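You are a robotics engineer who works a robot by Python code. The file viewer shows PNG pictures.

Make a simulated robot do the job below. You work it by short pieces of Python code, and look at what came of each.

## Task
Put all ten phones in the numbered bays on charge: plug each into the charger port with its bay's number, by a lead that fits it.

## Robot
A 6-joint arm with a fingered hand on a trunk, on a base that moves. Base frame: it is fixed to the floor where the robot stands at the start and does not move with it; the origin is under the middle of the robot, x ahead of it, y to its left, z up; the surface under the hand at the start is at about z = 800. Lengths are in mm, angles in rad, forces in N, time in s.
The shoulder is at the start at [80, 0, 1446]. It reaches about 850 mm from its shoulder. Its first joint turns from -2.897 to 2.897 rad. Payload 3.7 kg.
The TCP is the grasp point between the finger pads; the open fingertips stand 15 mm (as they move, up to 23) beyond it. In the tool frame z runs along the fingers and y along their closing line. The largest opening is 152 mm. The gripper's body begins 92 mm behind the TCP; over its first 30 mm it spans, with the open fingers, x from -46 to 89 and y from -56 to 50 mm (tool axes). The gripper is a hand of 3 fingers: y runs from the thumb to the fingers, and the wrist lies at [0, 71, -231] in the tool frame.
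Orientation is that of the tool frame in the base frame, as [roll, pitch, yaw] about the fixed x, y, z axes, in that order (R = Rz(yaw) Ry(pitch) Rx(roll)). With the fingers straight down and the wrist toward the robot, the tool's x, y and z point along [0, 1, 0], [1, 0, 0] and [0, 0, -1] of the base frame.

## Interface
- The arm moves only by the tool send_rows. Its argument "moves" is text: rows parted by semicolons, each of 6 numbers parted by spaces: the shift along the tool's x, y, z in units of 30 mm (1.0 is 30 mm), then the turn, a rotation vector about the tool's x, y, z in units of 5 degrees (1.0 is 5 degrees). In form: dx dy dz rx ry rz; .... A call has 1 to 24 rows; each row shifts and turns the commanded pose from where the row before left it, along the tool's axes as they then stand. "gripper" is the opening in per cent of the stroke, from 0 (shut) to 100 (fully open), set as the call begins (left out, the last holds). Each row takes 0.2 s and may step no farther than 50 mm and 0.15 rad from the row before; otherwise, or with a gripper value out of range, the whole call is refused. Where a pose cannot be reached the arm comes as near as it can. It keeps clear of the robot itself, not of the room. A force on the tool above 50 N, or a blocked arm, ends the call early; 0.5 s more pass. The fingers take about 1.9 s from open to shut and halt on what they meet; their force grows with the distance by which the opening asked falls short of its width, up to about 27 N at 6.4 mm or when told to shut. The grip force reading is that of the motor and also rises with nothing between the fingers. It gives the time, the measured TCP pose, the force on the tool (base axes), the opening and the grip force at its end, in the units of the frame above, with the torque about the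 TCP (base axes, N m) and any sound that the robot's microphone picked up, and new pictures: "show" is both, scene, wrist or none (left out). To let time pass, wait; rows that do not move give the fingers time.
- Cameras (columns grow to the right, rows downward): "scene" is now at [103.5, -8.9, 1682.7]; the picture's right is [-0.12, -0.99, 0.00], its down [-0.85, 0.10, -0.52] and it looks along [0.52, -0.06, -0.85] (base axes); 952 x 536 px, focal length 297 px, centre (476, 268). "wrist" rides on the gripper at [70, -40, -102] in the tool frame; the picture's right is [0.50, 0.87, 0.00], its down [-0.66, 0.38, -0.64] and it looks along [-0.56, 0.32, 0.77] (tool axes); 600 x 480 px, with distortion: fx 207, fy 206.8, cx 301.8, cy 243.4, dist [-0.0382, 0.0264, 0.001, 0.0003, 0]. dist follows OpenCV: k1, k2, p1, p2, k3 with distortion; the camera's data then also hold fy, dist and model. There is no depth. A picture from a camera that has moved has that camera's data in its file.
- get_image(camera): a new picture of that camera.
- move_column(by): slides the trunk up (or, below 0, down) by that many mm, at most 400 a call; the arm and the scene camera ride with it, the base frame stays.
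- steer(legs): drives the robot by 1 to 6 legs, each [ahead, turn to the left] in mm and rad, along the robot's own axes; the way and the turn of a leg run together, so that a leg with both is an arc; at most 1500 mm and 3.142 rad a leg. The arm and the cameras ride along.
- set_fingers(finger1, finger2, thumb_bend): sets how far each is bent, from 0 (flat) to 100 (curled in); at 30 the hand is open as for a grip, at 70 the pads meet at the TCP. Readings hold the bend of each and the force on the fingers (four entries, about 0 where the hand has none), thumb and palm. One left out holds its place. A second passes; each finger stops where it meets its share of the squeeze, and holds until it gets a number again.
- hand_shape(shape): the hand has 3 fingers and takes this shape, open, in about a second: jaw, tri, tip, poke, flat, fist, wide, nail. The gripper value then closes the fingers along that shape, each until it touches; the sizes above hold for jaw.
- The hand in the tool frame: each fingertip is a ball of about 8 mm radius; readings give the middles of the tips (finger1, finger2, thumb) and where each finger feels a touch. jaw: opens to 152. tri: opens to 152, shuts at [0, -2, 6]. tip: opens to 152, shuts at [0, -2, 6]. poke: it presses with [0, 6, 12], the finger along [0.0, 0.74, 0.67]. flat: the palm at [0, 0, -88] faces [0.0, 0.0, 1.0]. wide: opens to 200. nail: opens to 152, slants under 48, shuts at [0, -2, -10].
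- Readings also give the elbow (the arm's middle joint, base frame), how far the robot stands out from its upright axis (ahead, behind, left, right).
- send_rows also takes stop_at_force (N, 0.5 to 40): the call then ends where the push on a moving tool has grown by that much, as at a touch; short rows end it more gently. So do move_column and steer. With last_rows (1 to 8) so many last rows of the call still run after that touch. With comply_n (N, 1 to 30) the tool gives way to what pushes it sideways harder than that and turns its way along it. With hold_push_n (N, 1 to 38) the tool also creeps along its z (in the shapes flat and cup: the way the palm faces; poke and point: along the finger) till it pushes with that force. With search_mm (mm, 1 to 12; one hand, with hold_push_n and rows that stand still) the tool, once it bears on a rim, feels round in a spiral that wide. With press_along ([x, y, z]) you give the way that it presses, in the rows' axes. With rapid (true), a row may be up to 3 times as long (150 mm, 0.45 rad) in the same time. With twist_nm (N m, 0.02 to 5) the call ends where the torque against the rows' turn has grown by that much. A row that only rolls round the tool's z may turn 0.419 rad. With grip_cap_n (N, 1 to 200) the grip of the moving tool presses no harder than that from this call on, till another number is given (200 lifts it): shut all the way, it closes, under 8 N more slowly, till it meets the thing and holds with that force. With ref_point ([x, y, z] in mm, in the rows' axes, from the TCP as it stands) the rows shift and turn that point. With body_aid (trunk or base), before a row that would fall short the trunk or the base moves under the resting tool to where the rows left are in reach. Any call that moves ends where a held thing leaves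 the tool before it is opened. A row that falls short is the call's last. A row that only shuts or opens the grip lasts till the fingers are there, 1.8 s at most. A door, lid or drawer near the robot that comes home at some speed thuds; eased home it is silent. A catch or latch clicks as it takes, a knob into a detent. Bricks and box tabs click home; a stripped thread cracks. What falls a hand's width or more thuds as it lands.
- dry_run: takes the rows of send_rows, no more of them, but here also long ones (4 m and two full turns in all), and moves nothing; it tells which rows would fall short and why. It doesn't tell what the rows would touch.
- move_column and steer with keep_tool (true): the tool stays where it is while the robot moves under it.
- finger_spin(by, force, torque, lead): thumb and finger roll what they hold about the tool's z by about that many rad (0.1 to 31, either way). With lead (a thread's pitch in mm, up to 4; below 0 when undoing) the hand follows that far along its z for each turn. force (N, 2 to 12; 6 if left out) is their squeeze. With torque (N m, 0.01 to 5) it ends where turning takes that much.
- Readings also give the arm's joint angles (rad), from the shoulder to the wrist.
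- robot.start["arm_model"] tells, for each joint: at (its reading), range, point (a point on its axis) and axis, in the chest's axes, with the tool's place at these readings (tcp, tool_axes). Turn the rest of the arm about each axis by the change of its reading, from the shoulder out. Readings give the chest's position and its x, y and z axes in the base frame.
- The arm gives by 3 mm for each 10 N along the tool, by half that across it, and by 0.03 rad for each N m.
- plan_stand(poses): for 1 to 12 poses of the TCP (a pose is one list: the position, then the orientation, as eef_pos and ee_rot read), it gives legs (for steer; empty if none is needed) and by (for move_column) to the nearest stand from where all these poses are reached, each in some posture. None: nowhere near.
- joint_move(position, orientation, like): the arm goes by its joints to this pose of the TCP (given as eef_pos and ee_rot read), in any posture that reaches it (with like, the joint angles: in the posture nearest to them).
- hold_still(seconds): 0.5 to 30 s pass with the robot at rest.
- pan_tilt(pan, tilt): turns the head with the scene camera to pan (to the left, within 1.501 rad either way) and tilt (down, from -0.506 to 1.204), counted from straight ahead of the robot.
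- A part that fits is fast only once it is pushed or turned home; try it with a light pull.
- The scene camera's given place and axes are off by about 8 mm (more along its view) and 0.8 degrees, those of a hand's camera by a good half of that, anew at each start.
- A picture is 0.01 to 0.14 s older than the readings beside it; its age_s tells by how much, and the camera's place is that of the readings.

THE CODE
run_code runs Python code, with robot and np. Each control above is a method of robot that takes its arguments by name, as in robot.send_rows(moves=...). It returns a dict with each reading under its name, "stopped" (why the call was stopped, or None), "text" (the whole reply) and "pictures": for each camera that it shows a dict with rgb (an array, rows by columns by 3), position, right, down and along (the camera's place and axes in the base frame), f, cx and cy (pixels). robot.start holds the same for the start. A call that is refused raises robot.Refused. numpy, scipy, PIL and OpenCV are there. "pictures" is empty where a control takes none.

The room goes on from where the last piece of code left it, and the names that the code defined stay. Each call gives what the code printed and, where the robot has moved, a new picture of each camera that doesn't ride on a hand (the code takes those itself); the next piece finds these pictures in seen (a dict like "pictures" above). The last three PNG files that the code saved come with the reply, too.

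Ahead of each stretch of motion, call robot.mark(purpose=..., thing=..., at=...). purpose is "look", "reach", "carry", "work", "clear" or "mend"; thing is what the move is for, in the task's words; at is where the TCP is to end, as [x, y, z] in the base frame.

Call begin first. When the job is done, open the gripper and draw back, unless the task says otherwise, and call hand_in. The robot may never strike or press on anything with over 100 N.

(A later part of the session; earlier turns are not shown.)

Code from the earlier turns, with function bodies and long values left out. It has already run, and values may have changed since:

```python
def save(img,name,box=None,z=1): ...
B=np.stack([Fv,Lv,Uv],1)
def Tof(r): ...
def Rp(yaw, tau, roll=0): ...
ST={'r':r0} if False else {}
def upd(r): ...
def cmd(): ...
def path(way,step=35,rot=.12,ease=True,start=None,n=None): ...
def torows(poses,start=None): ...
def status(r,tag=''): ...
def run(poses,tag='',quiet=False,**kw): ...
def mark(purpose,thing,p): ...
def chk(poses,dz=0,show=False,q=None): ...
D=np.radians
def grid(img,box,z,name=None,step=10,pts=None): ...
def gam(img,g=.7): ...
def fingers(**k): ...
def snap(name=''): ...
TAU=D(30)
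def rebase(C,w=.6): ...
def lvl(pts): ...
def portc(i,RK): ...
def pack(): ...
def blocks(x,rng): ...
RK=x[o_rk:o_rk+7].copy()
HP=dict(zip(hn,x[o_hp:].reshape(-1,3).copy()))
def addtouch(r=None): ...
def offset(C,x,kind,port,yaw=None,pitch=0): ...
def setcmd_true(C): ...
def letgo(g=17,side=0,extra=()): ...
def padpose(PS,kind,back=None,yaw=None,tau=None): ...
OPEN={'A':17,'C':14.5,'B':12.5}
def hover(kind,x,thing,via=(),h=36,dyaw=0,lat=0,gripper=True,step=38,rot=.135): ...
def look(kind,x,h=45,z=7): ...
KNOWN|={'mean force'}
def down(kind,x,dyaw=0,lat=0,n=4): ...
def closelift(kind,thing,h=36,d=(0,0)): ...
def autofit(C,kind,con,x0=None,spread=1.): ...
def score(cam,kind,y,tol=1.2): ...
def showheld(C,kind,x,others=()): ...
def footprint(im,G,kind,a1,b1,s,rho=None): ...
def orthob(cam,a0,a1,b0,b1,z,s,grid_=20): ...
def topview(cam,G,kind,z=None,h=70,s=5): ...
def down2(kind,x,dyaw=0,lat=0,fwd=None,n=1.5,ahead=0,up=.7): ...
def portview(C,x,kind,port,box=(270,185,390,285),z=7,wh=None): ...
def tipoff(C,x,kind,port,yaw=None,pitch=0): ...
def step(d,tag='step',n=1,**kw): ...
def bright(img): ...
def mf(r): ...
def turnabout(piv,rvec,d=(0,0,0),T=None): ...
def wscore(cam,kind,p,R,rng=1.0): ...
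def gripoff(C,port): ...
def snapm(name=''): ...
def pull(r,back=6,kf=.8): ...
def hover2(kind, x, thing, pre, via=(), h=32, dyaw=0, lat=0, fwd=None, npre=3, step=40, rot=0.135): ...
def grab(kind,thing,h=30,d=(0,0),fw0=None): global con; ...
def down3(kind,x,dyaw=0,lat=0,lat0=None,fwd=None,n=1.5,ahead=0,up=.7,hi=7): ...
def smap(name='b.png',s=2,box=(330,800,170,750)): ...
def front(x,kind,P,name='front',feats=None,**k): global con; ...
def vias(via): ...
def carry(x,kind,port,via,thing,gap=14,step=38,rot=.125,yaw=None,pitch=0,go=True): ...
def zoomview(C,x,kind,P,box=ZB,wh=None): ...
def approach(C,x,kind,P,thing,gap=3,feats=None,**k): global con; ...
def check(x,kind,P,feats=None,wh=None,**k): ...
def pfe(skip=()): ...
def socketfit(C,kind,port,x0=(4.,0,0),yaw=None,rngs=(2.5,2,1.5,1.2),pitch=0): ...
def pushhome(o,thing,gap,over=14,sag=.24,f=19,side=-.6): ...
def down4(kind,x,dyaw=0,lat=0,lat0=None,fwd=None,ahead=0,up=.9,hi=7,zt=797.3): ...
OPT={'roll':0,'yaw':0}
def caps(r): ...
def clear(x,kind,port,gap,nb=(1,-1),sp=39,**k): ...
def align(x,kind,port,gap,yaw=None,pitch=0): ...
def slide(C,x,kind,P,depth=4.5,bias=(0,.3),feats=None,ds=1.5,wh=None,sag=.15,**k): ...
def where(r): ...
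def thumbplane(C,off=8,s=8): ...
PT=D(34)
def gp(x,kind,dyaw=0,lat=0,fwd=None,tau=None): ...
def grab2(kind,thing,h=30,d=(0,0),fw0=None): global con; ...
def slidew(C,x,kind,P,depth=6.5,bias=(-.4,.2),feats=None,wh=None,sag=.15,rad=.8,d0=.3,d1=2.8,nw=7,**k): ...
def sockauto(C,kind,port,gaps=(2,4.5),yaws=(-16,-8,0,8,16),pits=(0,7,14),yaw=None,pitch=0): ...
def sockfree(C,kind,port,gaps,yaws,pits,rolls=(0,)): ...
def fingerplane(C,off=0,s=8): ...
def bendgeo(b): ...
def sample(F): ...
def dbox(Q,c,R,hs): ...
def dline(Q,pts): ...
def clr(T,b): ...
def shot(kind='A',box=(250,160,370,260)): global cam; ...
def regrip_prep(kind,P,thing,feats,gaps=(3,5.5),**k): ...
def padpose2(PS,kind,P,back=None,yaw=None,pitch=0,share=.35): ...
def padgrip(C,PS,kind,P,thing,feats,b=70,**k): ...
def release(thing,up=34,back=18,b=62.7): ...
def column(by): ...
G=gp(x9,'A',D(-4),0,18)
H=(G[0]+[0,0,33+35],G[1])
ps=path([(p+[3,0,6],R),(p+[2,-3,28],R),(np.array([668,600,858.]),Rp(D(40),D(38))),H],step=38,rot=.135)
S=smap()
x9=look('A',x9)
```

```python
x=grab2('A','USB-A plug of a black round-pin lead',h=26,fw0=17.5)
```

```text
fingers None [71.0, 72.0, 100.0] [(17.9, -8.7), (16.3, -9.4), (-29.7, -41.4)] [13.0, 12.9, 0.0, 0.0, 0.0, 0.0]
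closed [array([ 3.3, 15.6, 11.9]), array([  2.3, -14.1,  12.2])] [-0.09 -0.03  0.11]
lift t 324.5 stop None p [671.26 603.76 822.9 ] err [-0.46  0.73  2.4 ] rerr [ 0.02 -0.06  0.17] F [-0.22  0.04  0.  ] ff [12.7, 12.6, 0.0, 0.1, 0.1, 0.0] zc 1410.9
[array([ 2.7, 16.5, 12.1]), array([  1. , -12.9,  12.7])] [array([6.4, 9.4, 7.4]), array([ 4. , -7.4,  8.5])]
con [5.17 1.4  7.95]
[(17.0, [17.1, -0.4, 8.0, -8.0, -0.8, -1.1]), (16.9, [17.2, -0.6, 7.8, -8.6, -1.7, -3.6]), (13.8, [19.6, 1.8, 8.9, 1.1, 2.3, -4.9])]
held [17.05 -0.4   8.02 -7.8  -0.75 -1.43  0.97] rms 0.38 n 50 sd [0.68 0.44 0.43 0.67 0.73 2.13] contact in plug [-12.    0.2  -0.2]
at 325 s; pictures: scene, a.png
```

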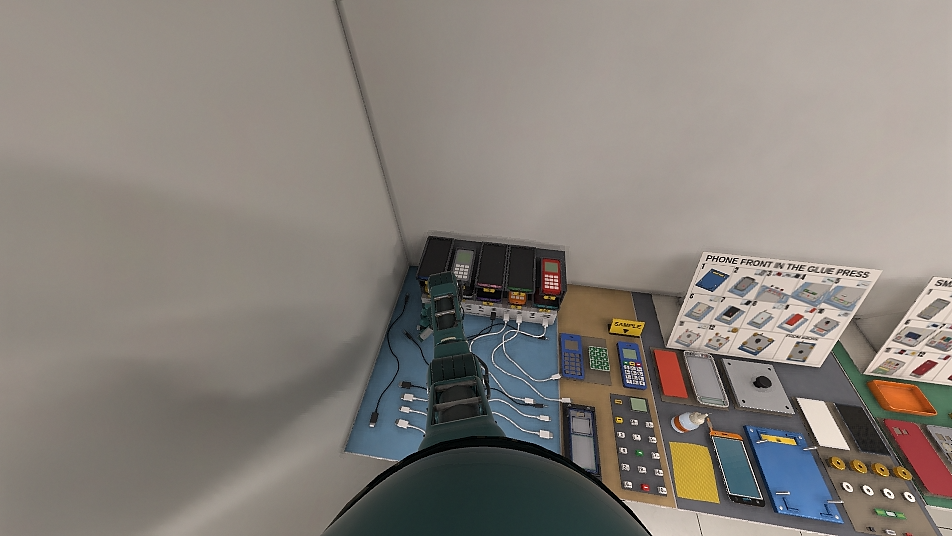

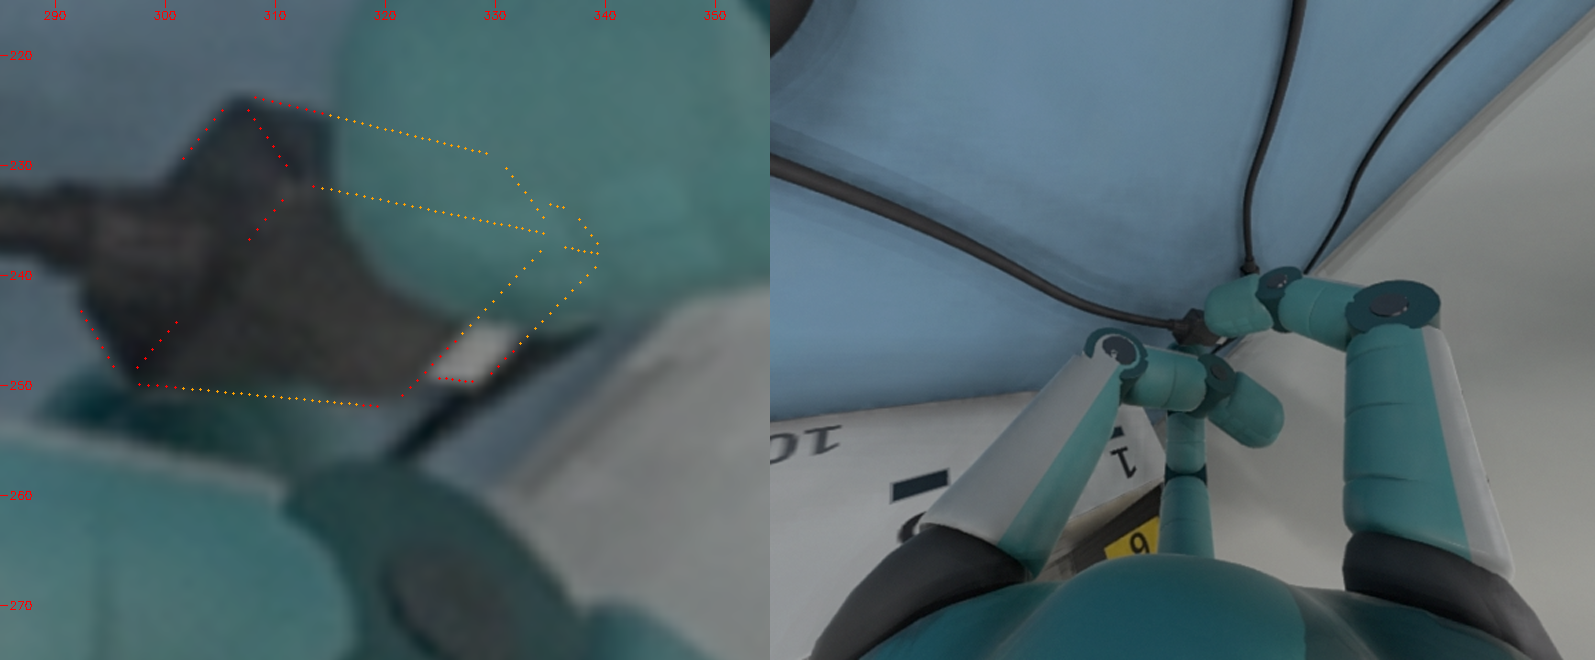

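```python
OPT.update(roll=0,yaw=0,pitch=0); P=portc(9,RK); FE=pfe((9,))
for yw in (0,-3,-5):
    OPT['yaw']=yw; clear(x,'A',P,-3.5)
OPT['yaw']=0
via=[((600,660,950),85,45),((520,650,1100),60,70),((540,520,1060),30,65),((600,380,980),10,50)]
T=align(x,'A',P,14)
for dz in (35,50,60,68):
    p,R=cmd(); ps=path(vias(via)+[T],step=38,rot=.125,start=(p+[0,0,dz],R)); print(dz,len(ps),chk(ps+[align(x,'A',P,-9)],dz=dz)[:2])
    # padgrip pose and phone 9
    print('  pad',chk([T,(P+[-20,0,-6],Rp(RK[4],TAU))],dz=dz)[:2],' H9',chk([T,(np.array(HP['H9'])+[-30,0,-8],Rp(0,PT)),(np.array(HP['H9'])+[-20,0,-6],Rp(0,TAU))],dz=dz)[:2])
print(np.degrees(TAU),np.degrees(PT),RK)
```

```text
clearance (neighbour, face) left,right [(np.float64(2.0), np.float64(9.6)), (np.float64(1.0), np.float64(1.8))]
clearance (neighbour, face) left,right [(np.float64(1.4), np.float64(7.8)), (np.float64(1.4), np.float64(3.6))]
clearance (neighbour, face) left,right [(np.float64(1.0), np.float64(6.5)), (np.float64(1.8), np.float64(4.7))]
35 25 (np.float64(0.051), np.float64(0.0))
  pad (np.float64(0.483), np.float64(0.0))  H9 (np.float64(0.15), np.float64(0.0))
50 24 (np.float64(0.099), np.float64(0.0))
  pad (np.float64(0.563), np.float64(0.0))  H9 (np.float64(0.208), np.float64(0.0))
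60 24 (np.float64(0.132), np.float64(0.0))
  pad (np.float64(0.569), np.float64(0.0))  H9 (np.float64(0.249), np.float64(0.0))
68 24 (np.float64(0.159), np.float64(0.005))
  pad (np.float64(0.45), np.float64(0.0))  H9 (np.float64(0.282), np.float64(0.0))
29.999999999999996 34.0 [748.13 427.76 836.07  38.97  -0.01  13.2    5.61]
at 325 s; pictures: none, as the robot has not moved
```

```python
th9='USB-A plug of the black lead for port 9'
mark('carry',th9,T[0]); column(58)
r=run(path(vias([((590,660,975),82,49)]),step=30,rot=.12),'draw'); print(lvl(r['touch']))
S=smap(); save(S['rgb'],'c.png',box=(330,200,660,480),z=4); C=snap('draw'); save(gam(C['rgb'],.8),'a.png',z=1.5)
```

```text
column None 58.3 expected [671.72 603.03 878.8 ] meas [670.31 604.49 881.  ]
draw t 327.5 stop None p [589.33 660.13 976.2 ] err [-0.67  0.13  1.2 ] rerr [-0.02  0.12 -0.07] F [ 0.04 -0.28 -0.5 ] ff [12.5, 12.5, 0.0, 0.1, 0.0, 0.1] zc 1469.2
[array([7.4, 8.8, 7.4]), array([ 4.9, -6.3,  8.4])]
at 328 s; pictures: scene, b.png, c.png, a.png
```

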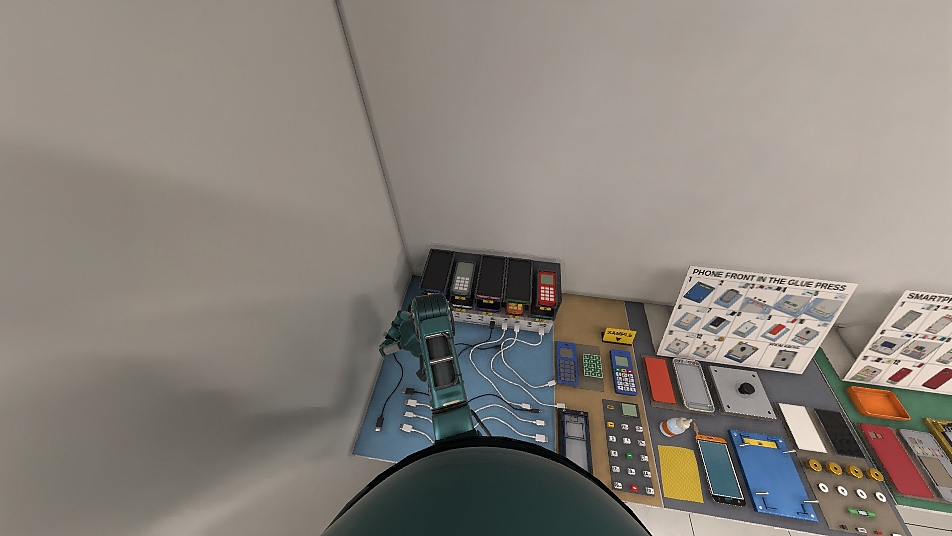

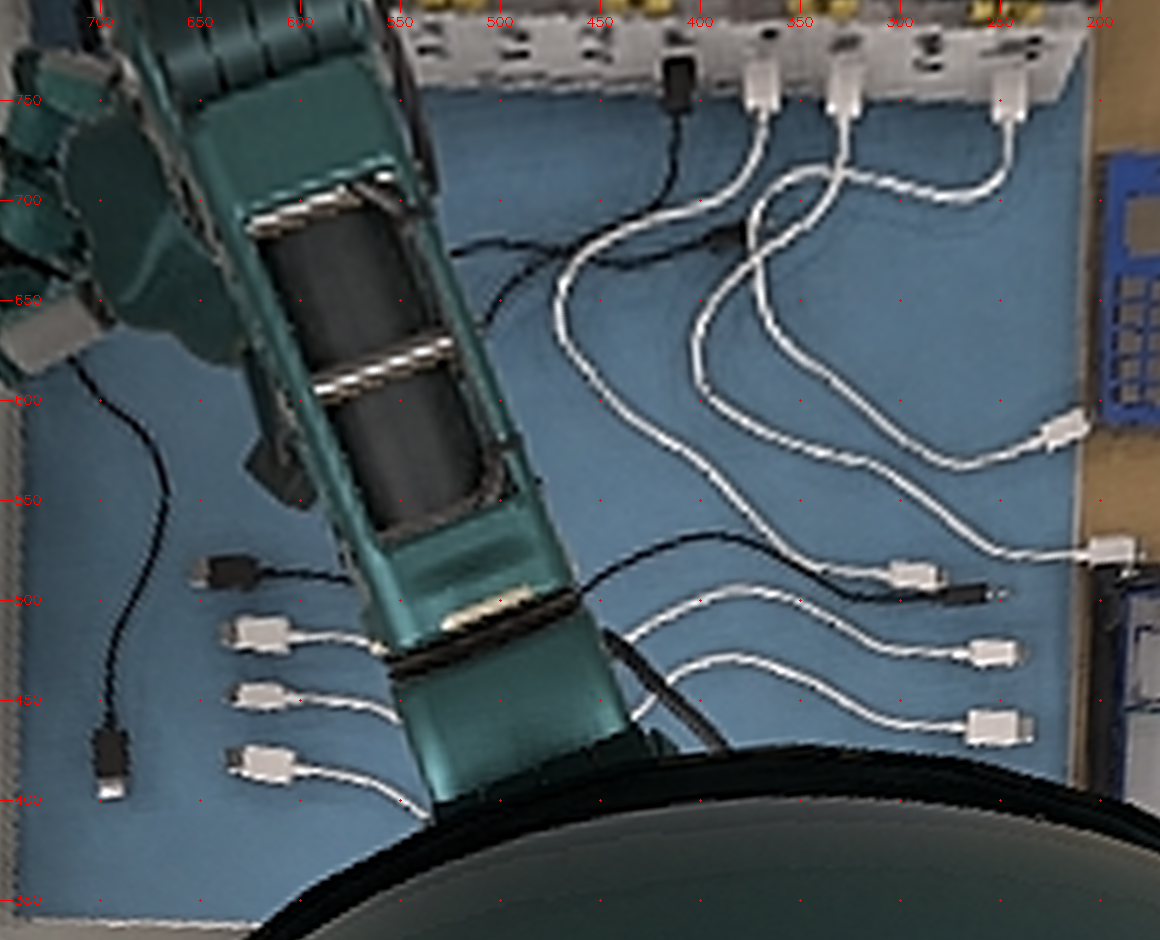

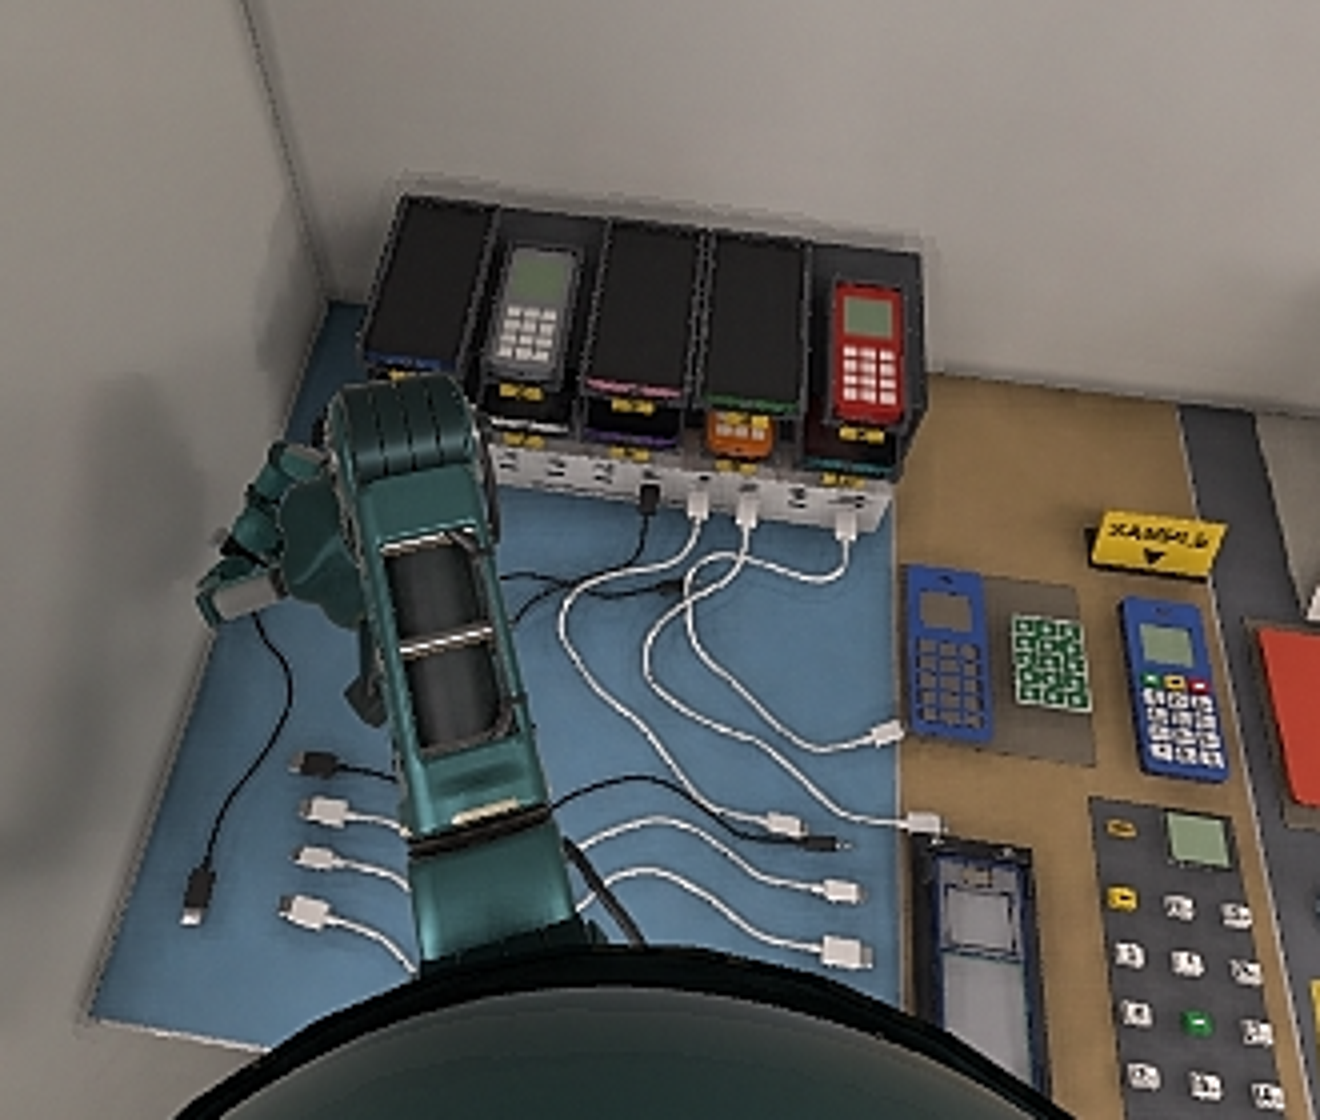

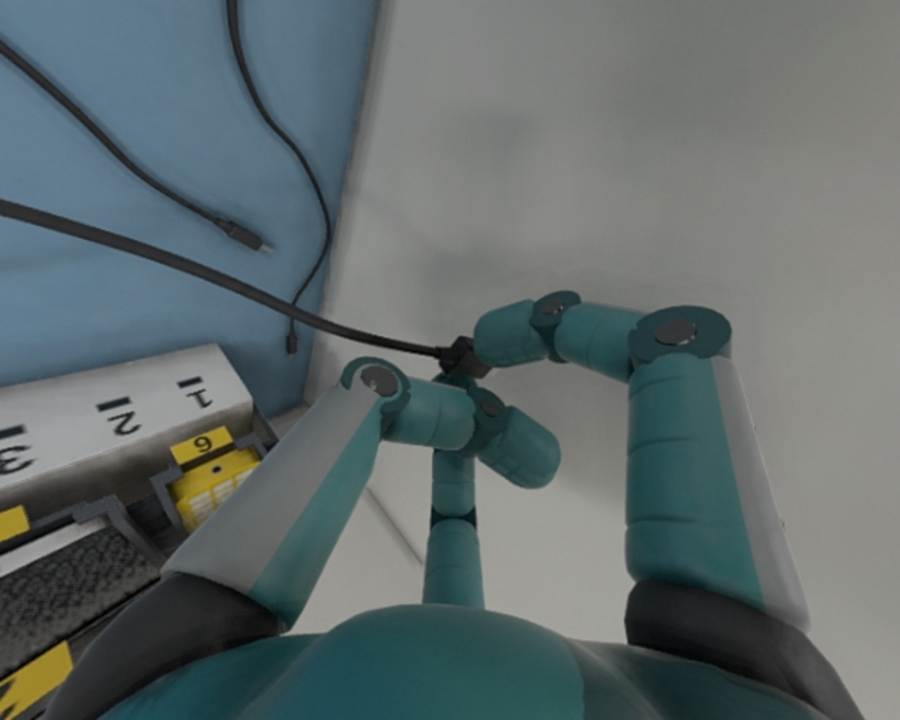

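```python
con=addtouch(); x2=autofit(C,'A',con,x0=x[:6],spread=1.5); showheld(C,'A',x2)
```

```text
[(17.2, [17.6, -0.6, 7.6, -8.9, -2.1, -6.3]), (17.2, [17.6, -0.6, 7.6, -9.0, -2.2, -6.4]), (17.2, [17.6, -0.6, 7.6, -9.0, -2.2, -6.4])]
held [17.6  -0.62  7.62 -8.9  -2.13 -6.35  0.98] rms 0.43 n 58 sd [0.76 0.5  0.48 0.66 0.71 1.75] contact in plug [-12.1   0.1  -0.1]
at 328 s; pictures: a.png
```

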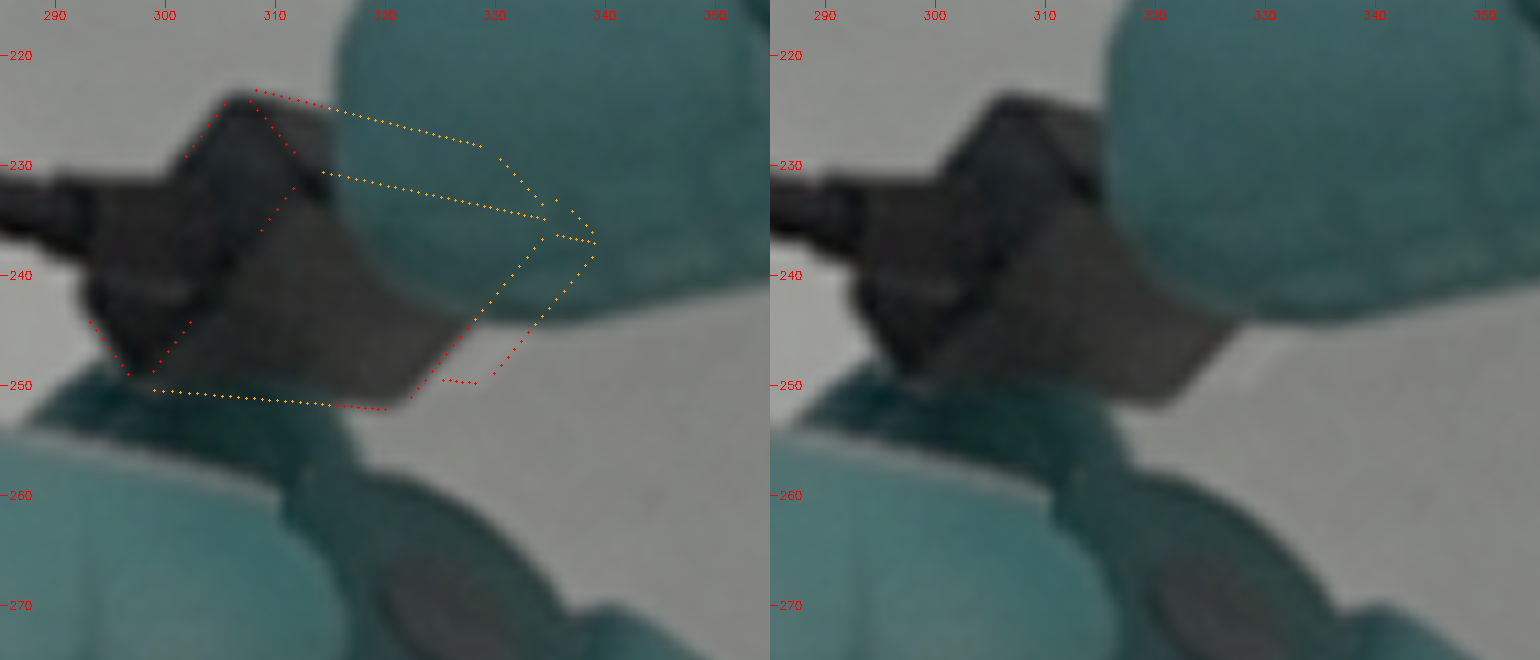

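```python
x=(x+x2)/2
ps=path(vias([((530,650,1085),62,68)]),step=30,rot=.12); print(chk(ps)[:2])
r=run(ps,'draw'); print(lvl(r['touch']))
S=smap(); C=snap('draw'); save(gam(C['rgb'],.8),'a.png',z=1.5)
```

```text
(np.float64(0.206), np.float64(0.0))
draw t 329.4 stop None p [ 530.35  649.72 1087.2 ] err [ 0.35 -0.28  2.2 ] rerr [ 0.02  0.06 -0.18] F [ 0.22 -0.04  0.5 ] ff [12.6, 12.6, 0.0, 0.0, 0.0, 0.0] zc 1469.2
[array([7.6, 9. , 6.5]), array([ 4.4, -7. ,  8.1])]
at 329 s; pictures: scene, b.png, a.png
```

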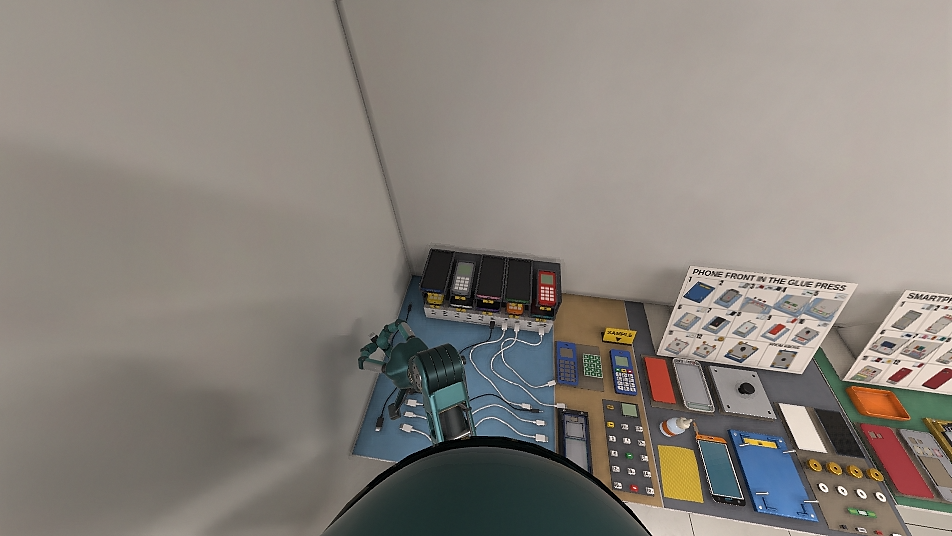

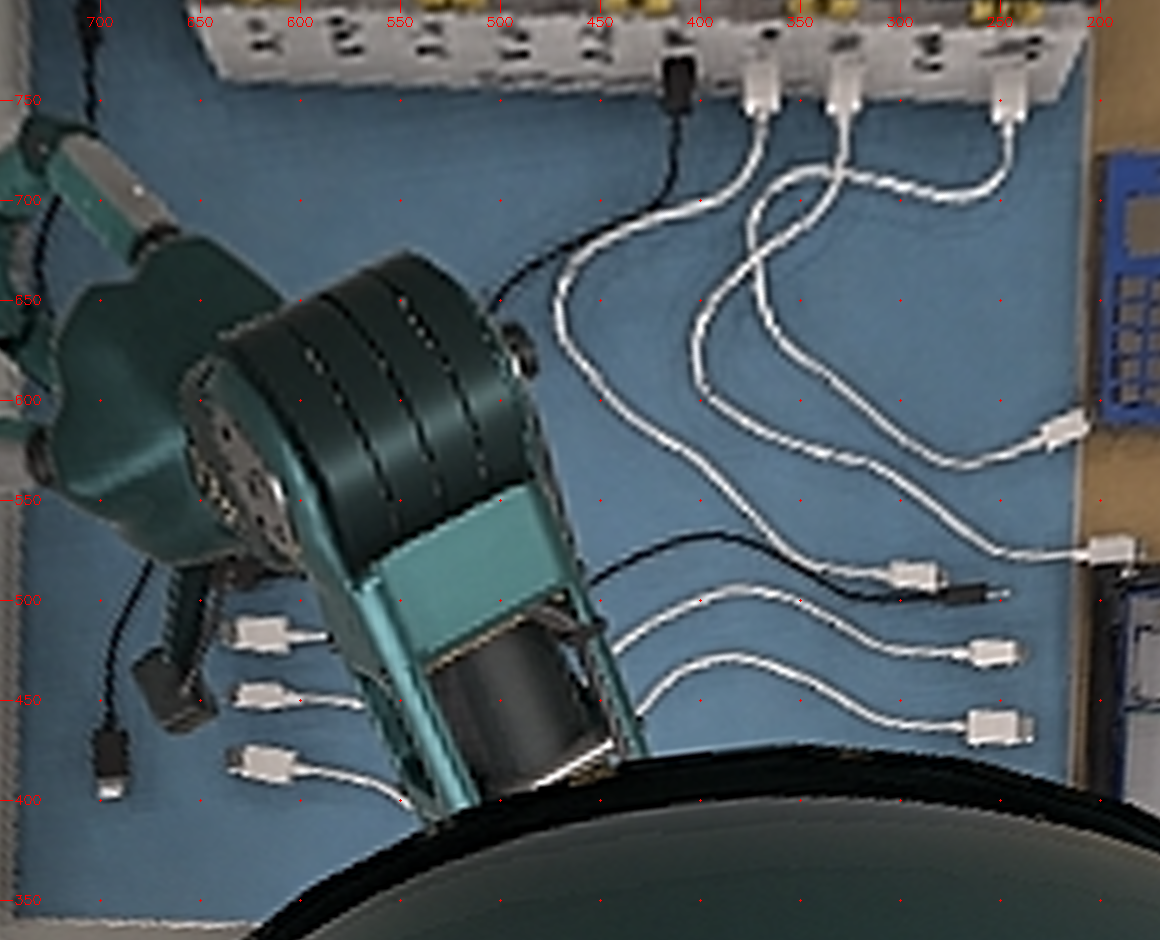

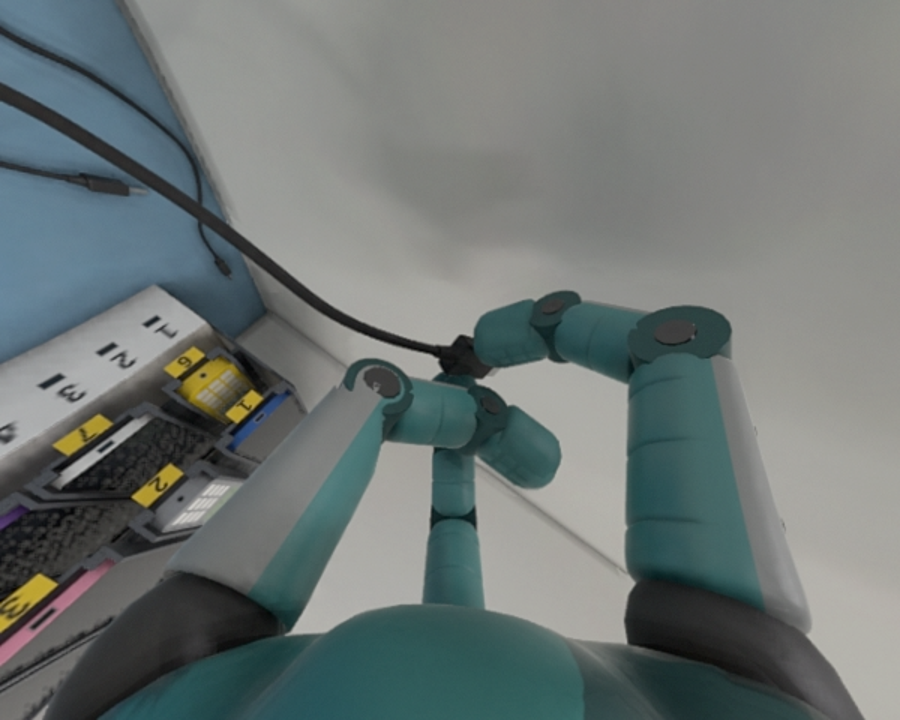

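```python
via=[((535,520,1060),32,65),((585,380,980),10,50)]
ps=path(vias(via),step=38,rot=.125); print(len(ps),chk(ps)[:2])
r=run(ps,'carry'); print(lvl(r['touch']))
S=smap(); C=snap('draw'); save(gam(C['rgb'],.8),'a.png',z=1.5)
```

```text
11 (np.float64(0.126), np.float64(0.0))
{'out of reach, approached as far as the arm can': "row 4 (row 4: the arm would meet the robot's body; short by 8.0 mm and 0.035 rad)"}
carry t 330.6 stop None p [ 533.78  563.41 1069.8 ] err [-51.22 183.41  89.8 ] rerr [  7.24 -14.29  31.88] F [-0.46  0.23  0.1 ] ff [12.6, 12.7, 0.1, 0.0, 0.1, 0.0] zc 1469.2
[array([7.1, 9.5, 6.5]), array([ 4.9, -6.8,  8.3])]
at 332 s; pictures: scene, b.png, a.png
```

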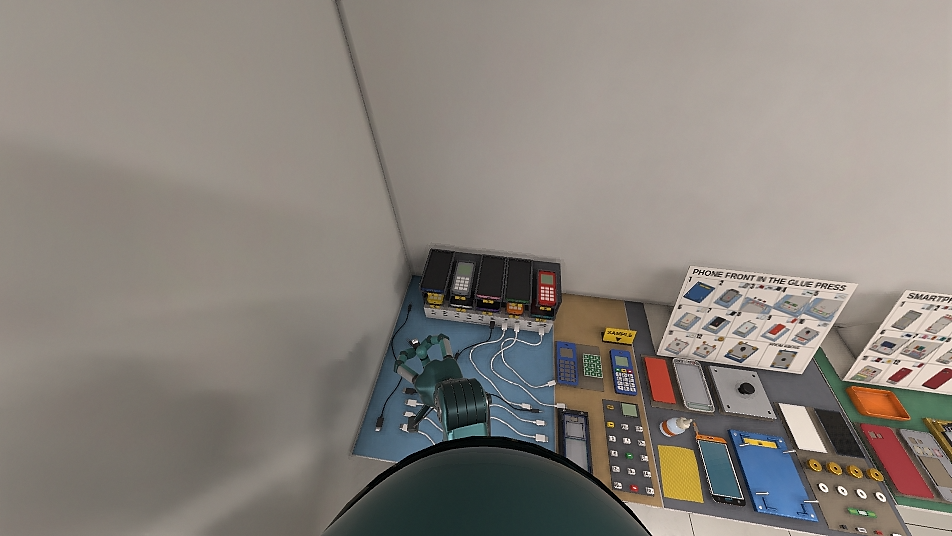

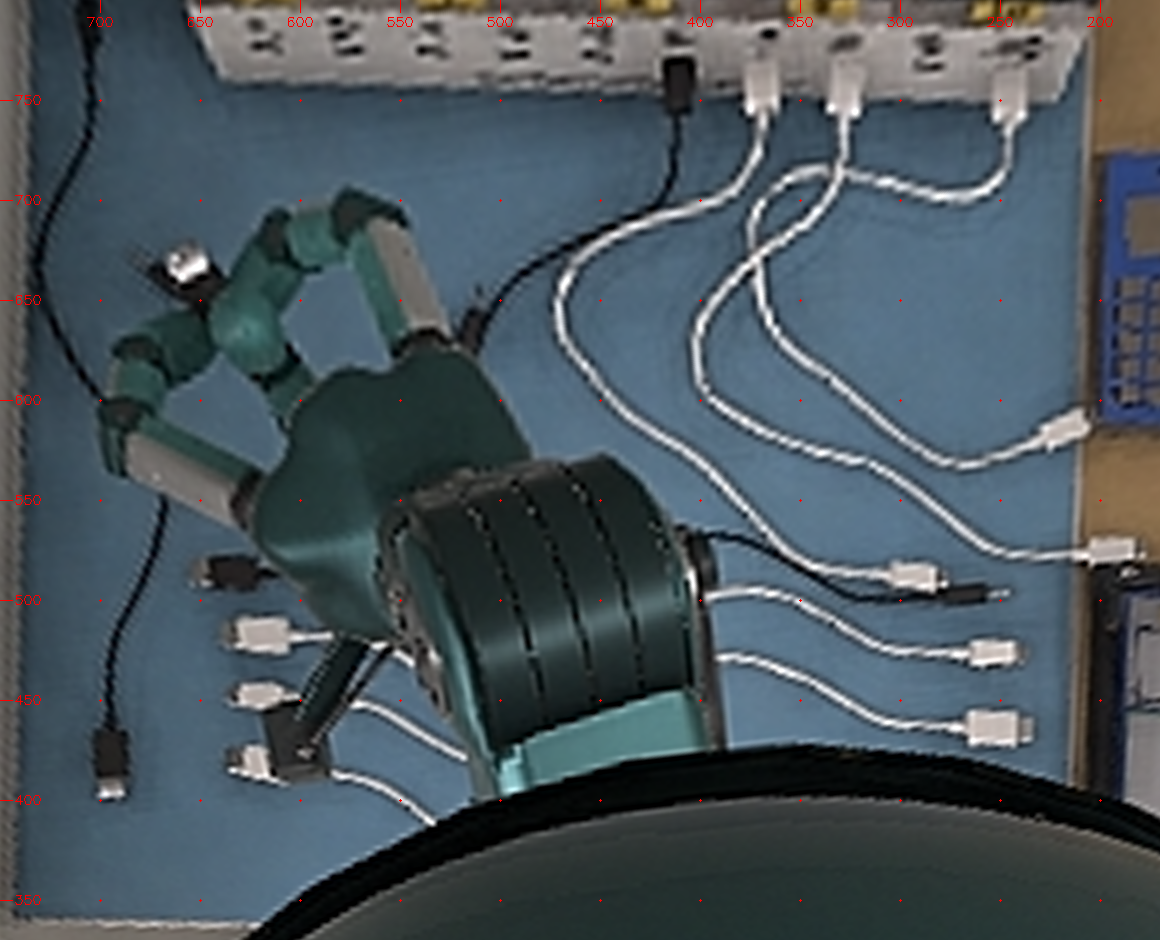

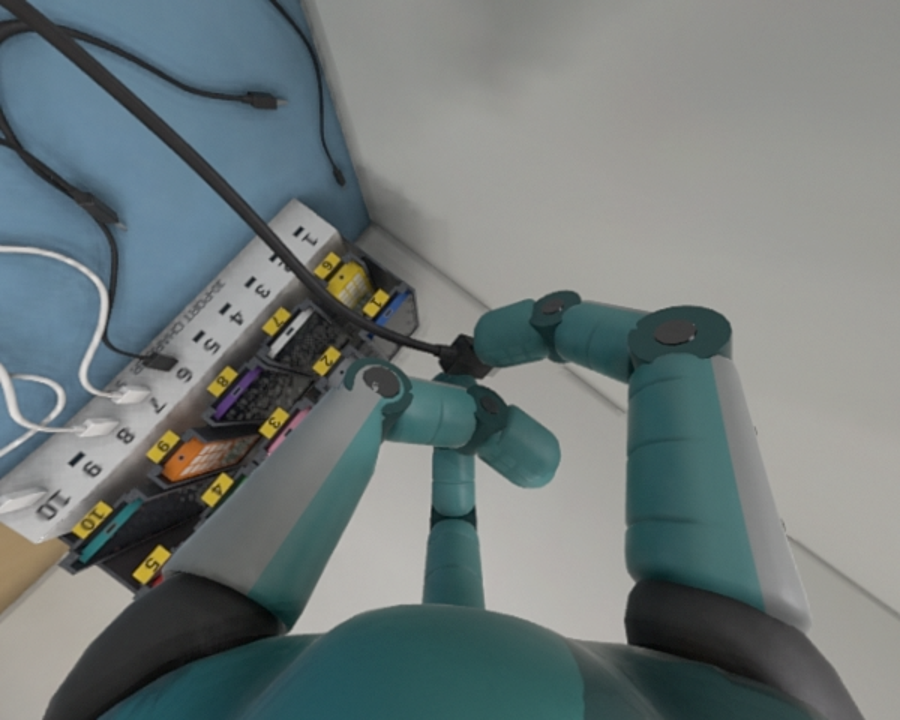

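```python
ST['cmd']=Tof(ST['r']); rebase(C,.5)
def run(poses,tag='',quiet=False,**kw):
    for i in range(0,len(poses),24):
        ch=poses[i:i+24]
        r=upd(robot.send_rows(moves=';'.join(torows(ch)),**kw))
        extra=[k for k in r if k not in KNOWN]
        if extra: print({k:r[k] for k in extra})
        if r['stopped'] or any(k.startswith('out of reach') for k in extra):
            ST['cmd']=Tof(r); status(r,tag); return r
        ST['cmd']=(B@ch[-1][0],B@ch[-1][1])
    if not quiet: status(r,tag)
    return r
def dry(ps):
    d=robot.dry_run(moves=';'.join(torows(ps[:24]))); print(d['text'][:400]); return d
save(grid(bright(C['rgb']),(0,60,130,200),7),'a.png')
via=[((590,585,1140),42,78),((670,600,1180),42,85),((665,520,1110),30,73),((640,400,990),10,52)]
ps=path(vias(via),step=38,rot=.125); print(len(ps),chk(ps)[:2]); d=dry(ps)
```

```text
14 (np.float64(0.128), np.float64(0.0))
every row is in reach
fingertips at the last pose, as now bent (base frame): [[716.0, -250.0, 1003.0], [694.0, -269.0, 1003.0], [695.0, -252.0, 1039.0]]
at 334 s; pictures: scene, a.png
```

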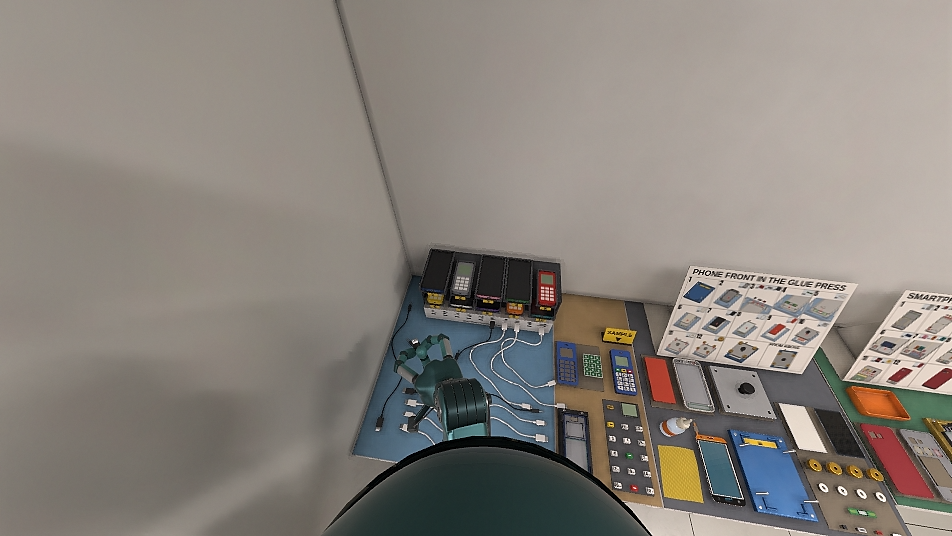

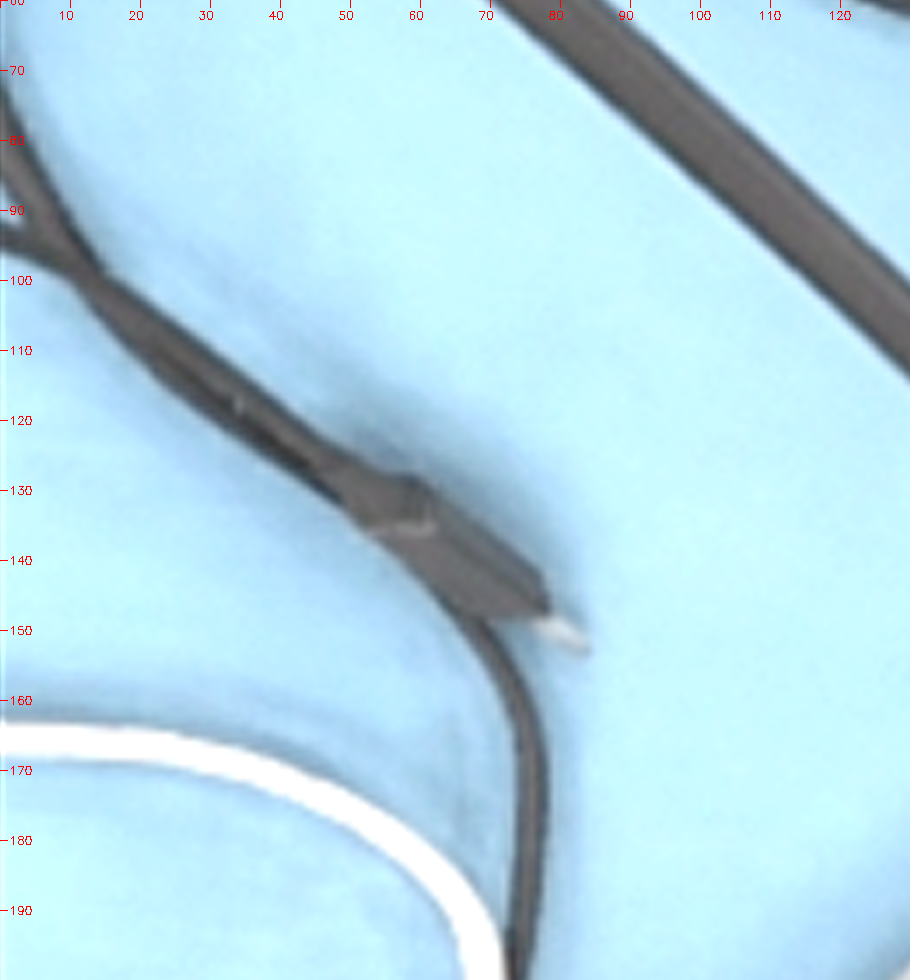

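```python
via=[((590,585,1140),42,78),((685,610,1178),42,85)]
ps=path(vias(via),step=30,rot=.125); print(len(ps),chk(ps)[:2]); d=dry(ps)
r=run(ps,'carry'); print(lvl(r['touch']))
S=smap(); C=snap('draw'); save(gam(C['rgb'],.8),'a.png',z=1.5)
```

```text
9 (np.float64(0.127), np.float64(0.0))
every row is in reach
fingertips at the last pose, as now bent (base frame): [[895.0, -153.0, 1189.0], [887.0, -181.0, 1187.0], [861.0, -163.0, 1212.0]]
carry t 335.8 stop None p [ 686.21  608.88 1179.3 ] err [ 1.21 -1.12  1.3 ] rerr [-0.08 -0.08 -0.06] F [-0.1 -0.3 -0.2] ff [12.5, 12.7, 0.0, 0.1, 0.1, 0.1] zc 1469.2
[array([7.5, 8.8, 6.9]), array([ 5.2, -7.4,  7.8])]
at 336 s; pictures: scene, b.png, a.png
```

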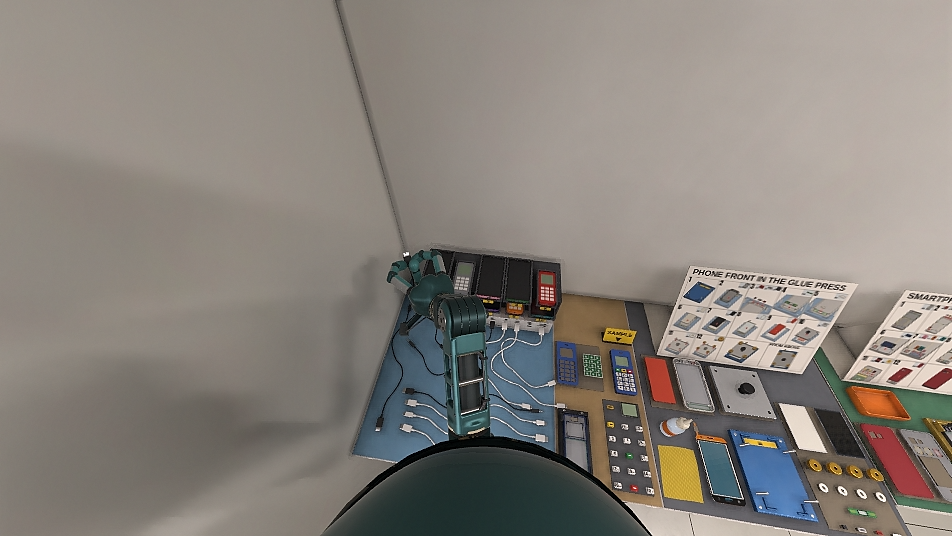

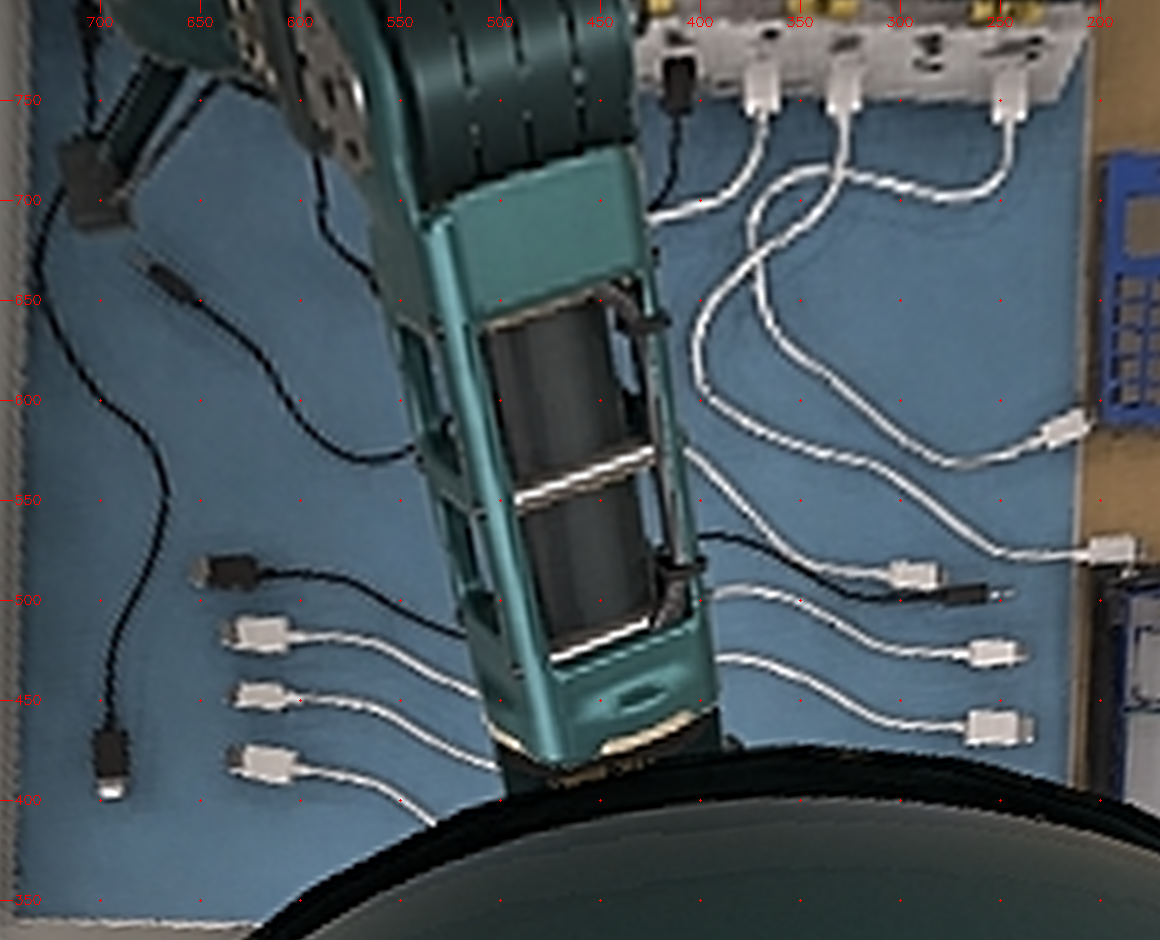

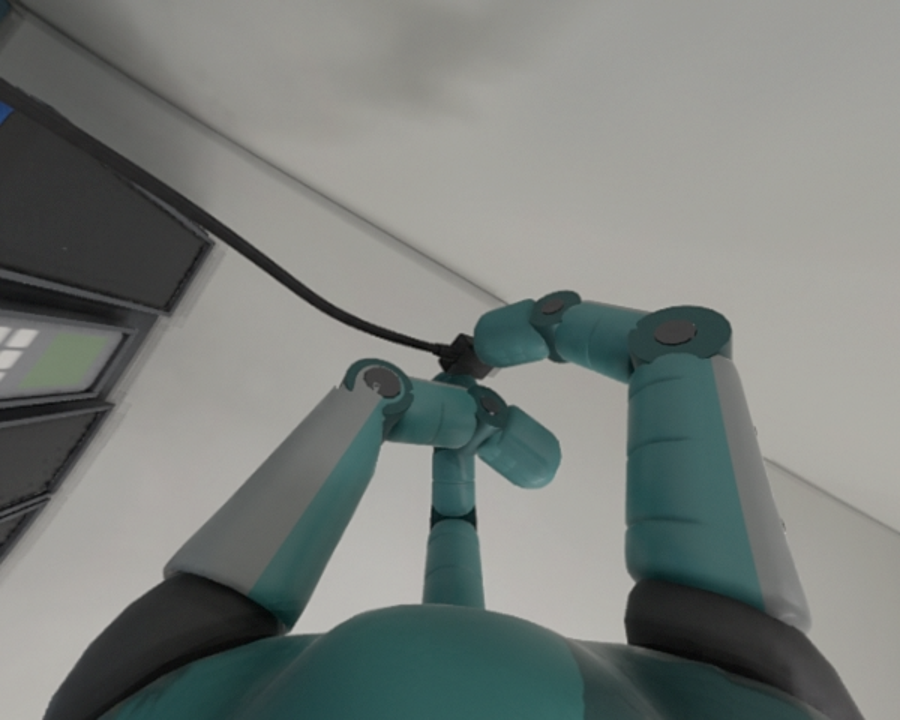

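```python
S=robot.get_image(camera='scene')['pictures']['scene']; save(grid(gam(S['rgb'],.8),(400,290,510,400),9),'a.png')
```

```text
at 336 s; pictures: a.png
```

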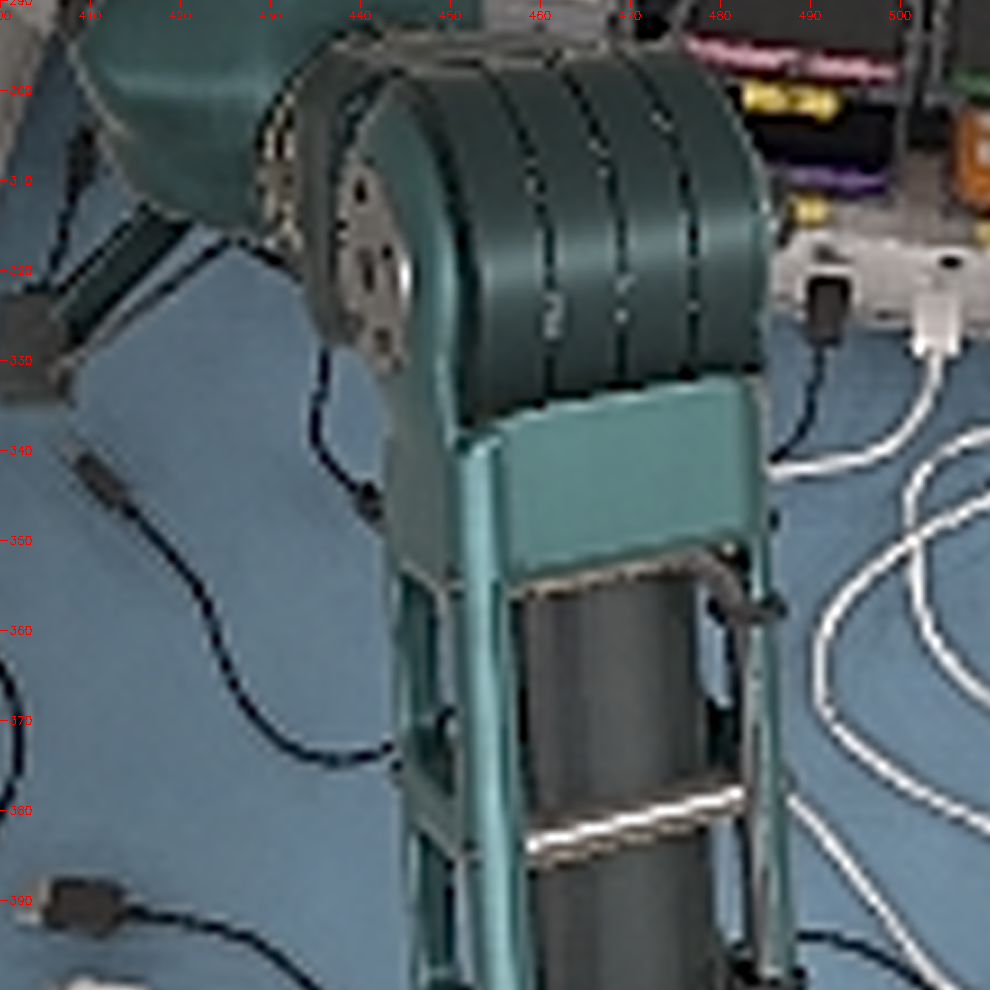

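```python
via=[((695,655,1183),38,85),((690,570,1160),30,80),((672,470,1105),20,70),((650,380,1005),8,54),((655,310,900),0,40)]
T=align(x,'A',P,14); ps=path(vias(via)+[T],step=36,rot=.125); print(len(ps),chk(ps)[:2]); d=dry(ps)
assert d['text'].startswith('every row')
r=run(ps,'carry'); S=smap()
x,C=front(x,'A',P,feats=FE)
```

```text
19 (np.float64(0.265), np.float64(0.0))
every row is in reach
fingertips at the last pose, as now bent (base frame): [[673.0, -374.0, 842.0], [651.0, -393.0, 841.0], [660.0, -387.0, 879.0]]
carry t 340.7 stop None p [707.11 288.27 827.9 ] err [ 0.14 -2.06  0.2 ] rerr [ 0.27 -0.5  -0.22] F [-0.19  0.9   0.7 ] ff [12.5, 12.7, 0.1, 0.0, 0.1, 0.1] zc 1469.2
held [17.15  0.15  8.76 -6.11  2.06 -2.14  1.  ] rms 0.48 n 47 sd [0.7  0.46 0.44 1.05 0.77 1.79] contact in plug [-11.6   0.   -0.8]
locate [0. 0. 0. 0. 0. 0.] sd [1. 1. 1.] rms 0.0 []
tip-port (fwd,left,up) [-14.3   -0.29   1.43] angle (roll,-pitch,yaw) [ 1.96 -3.76  1.93]
at 342 s; pictures: scene, b.png, a.png
```

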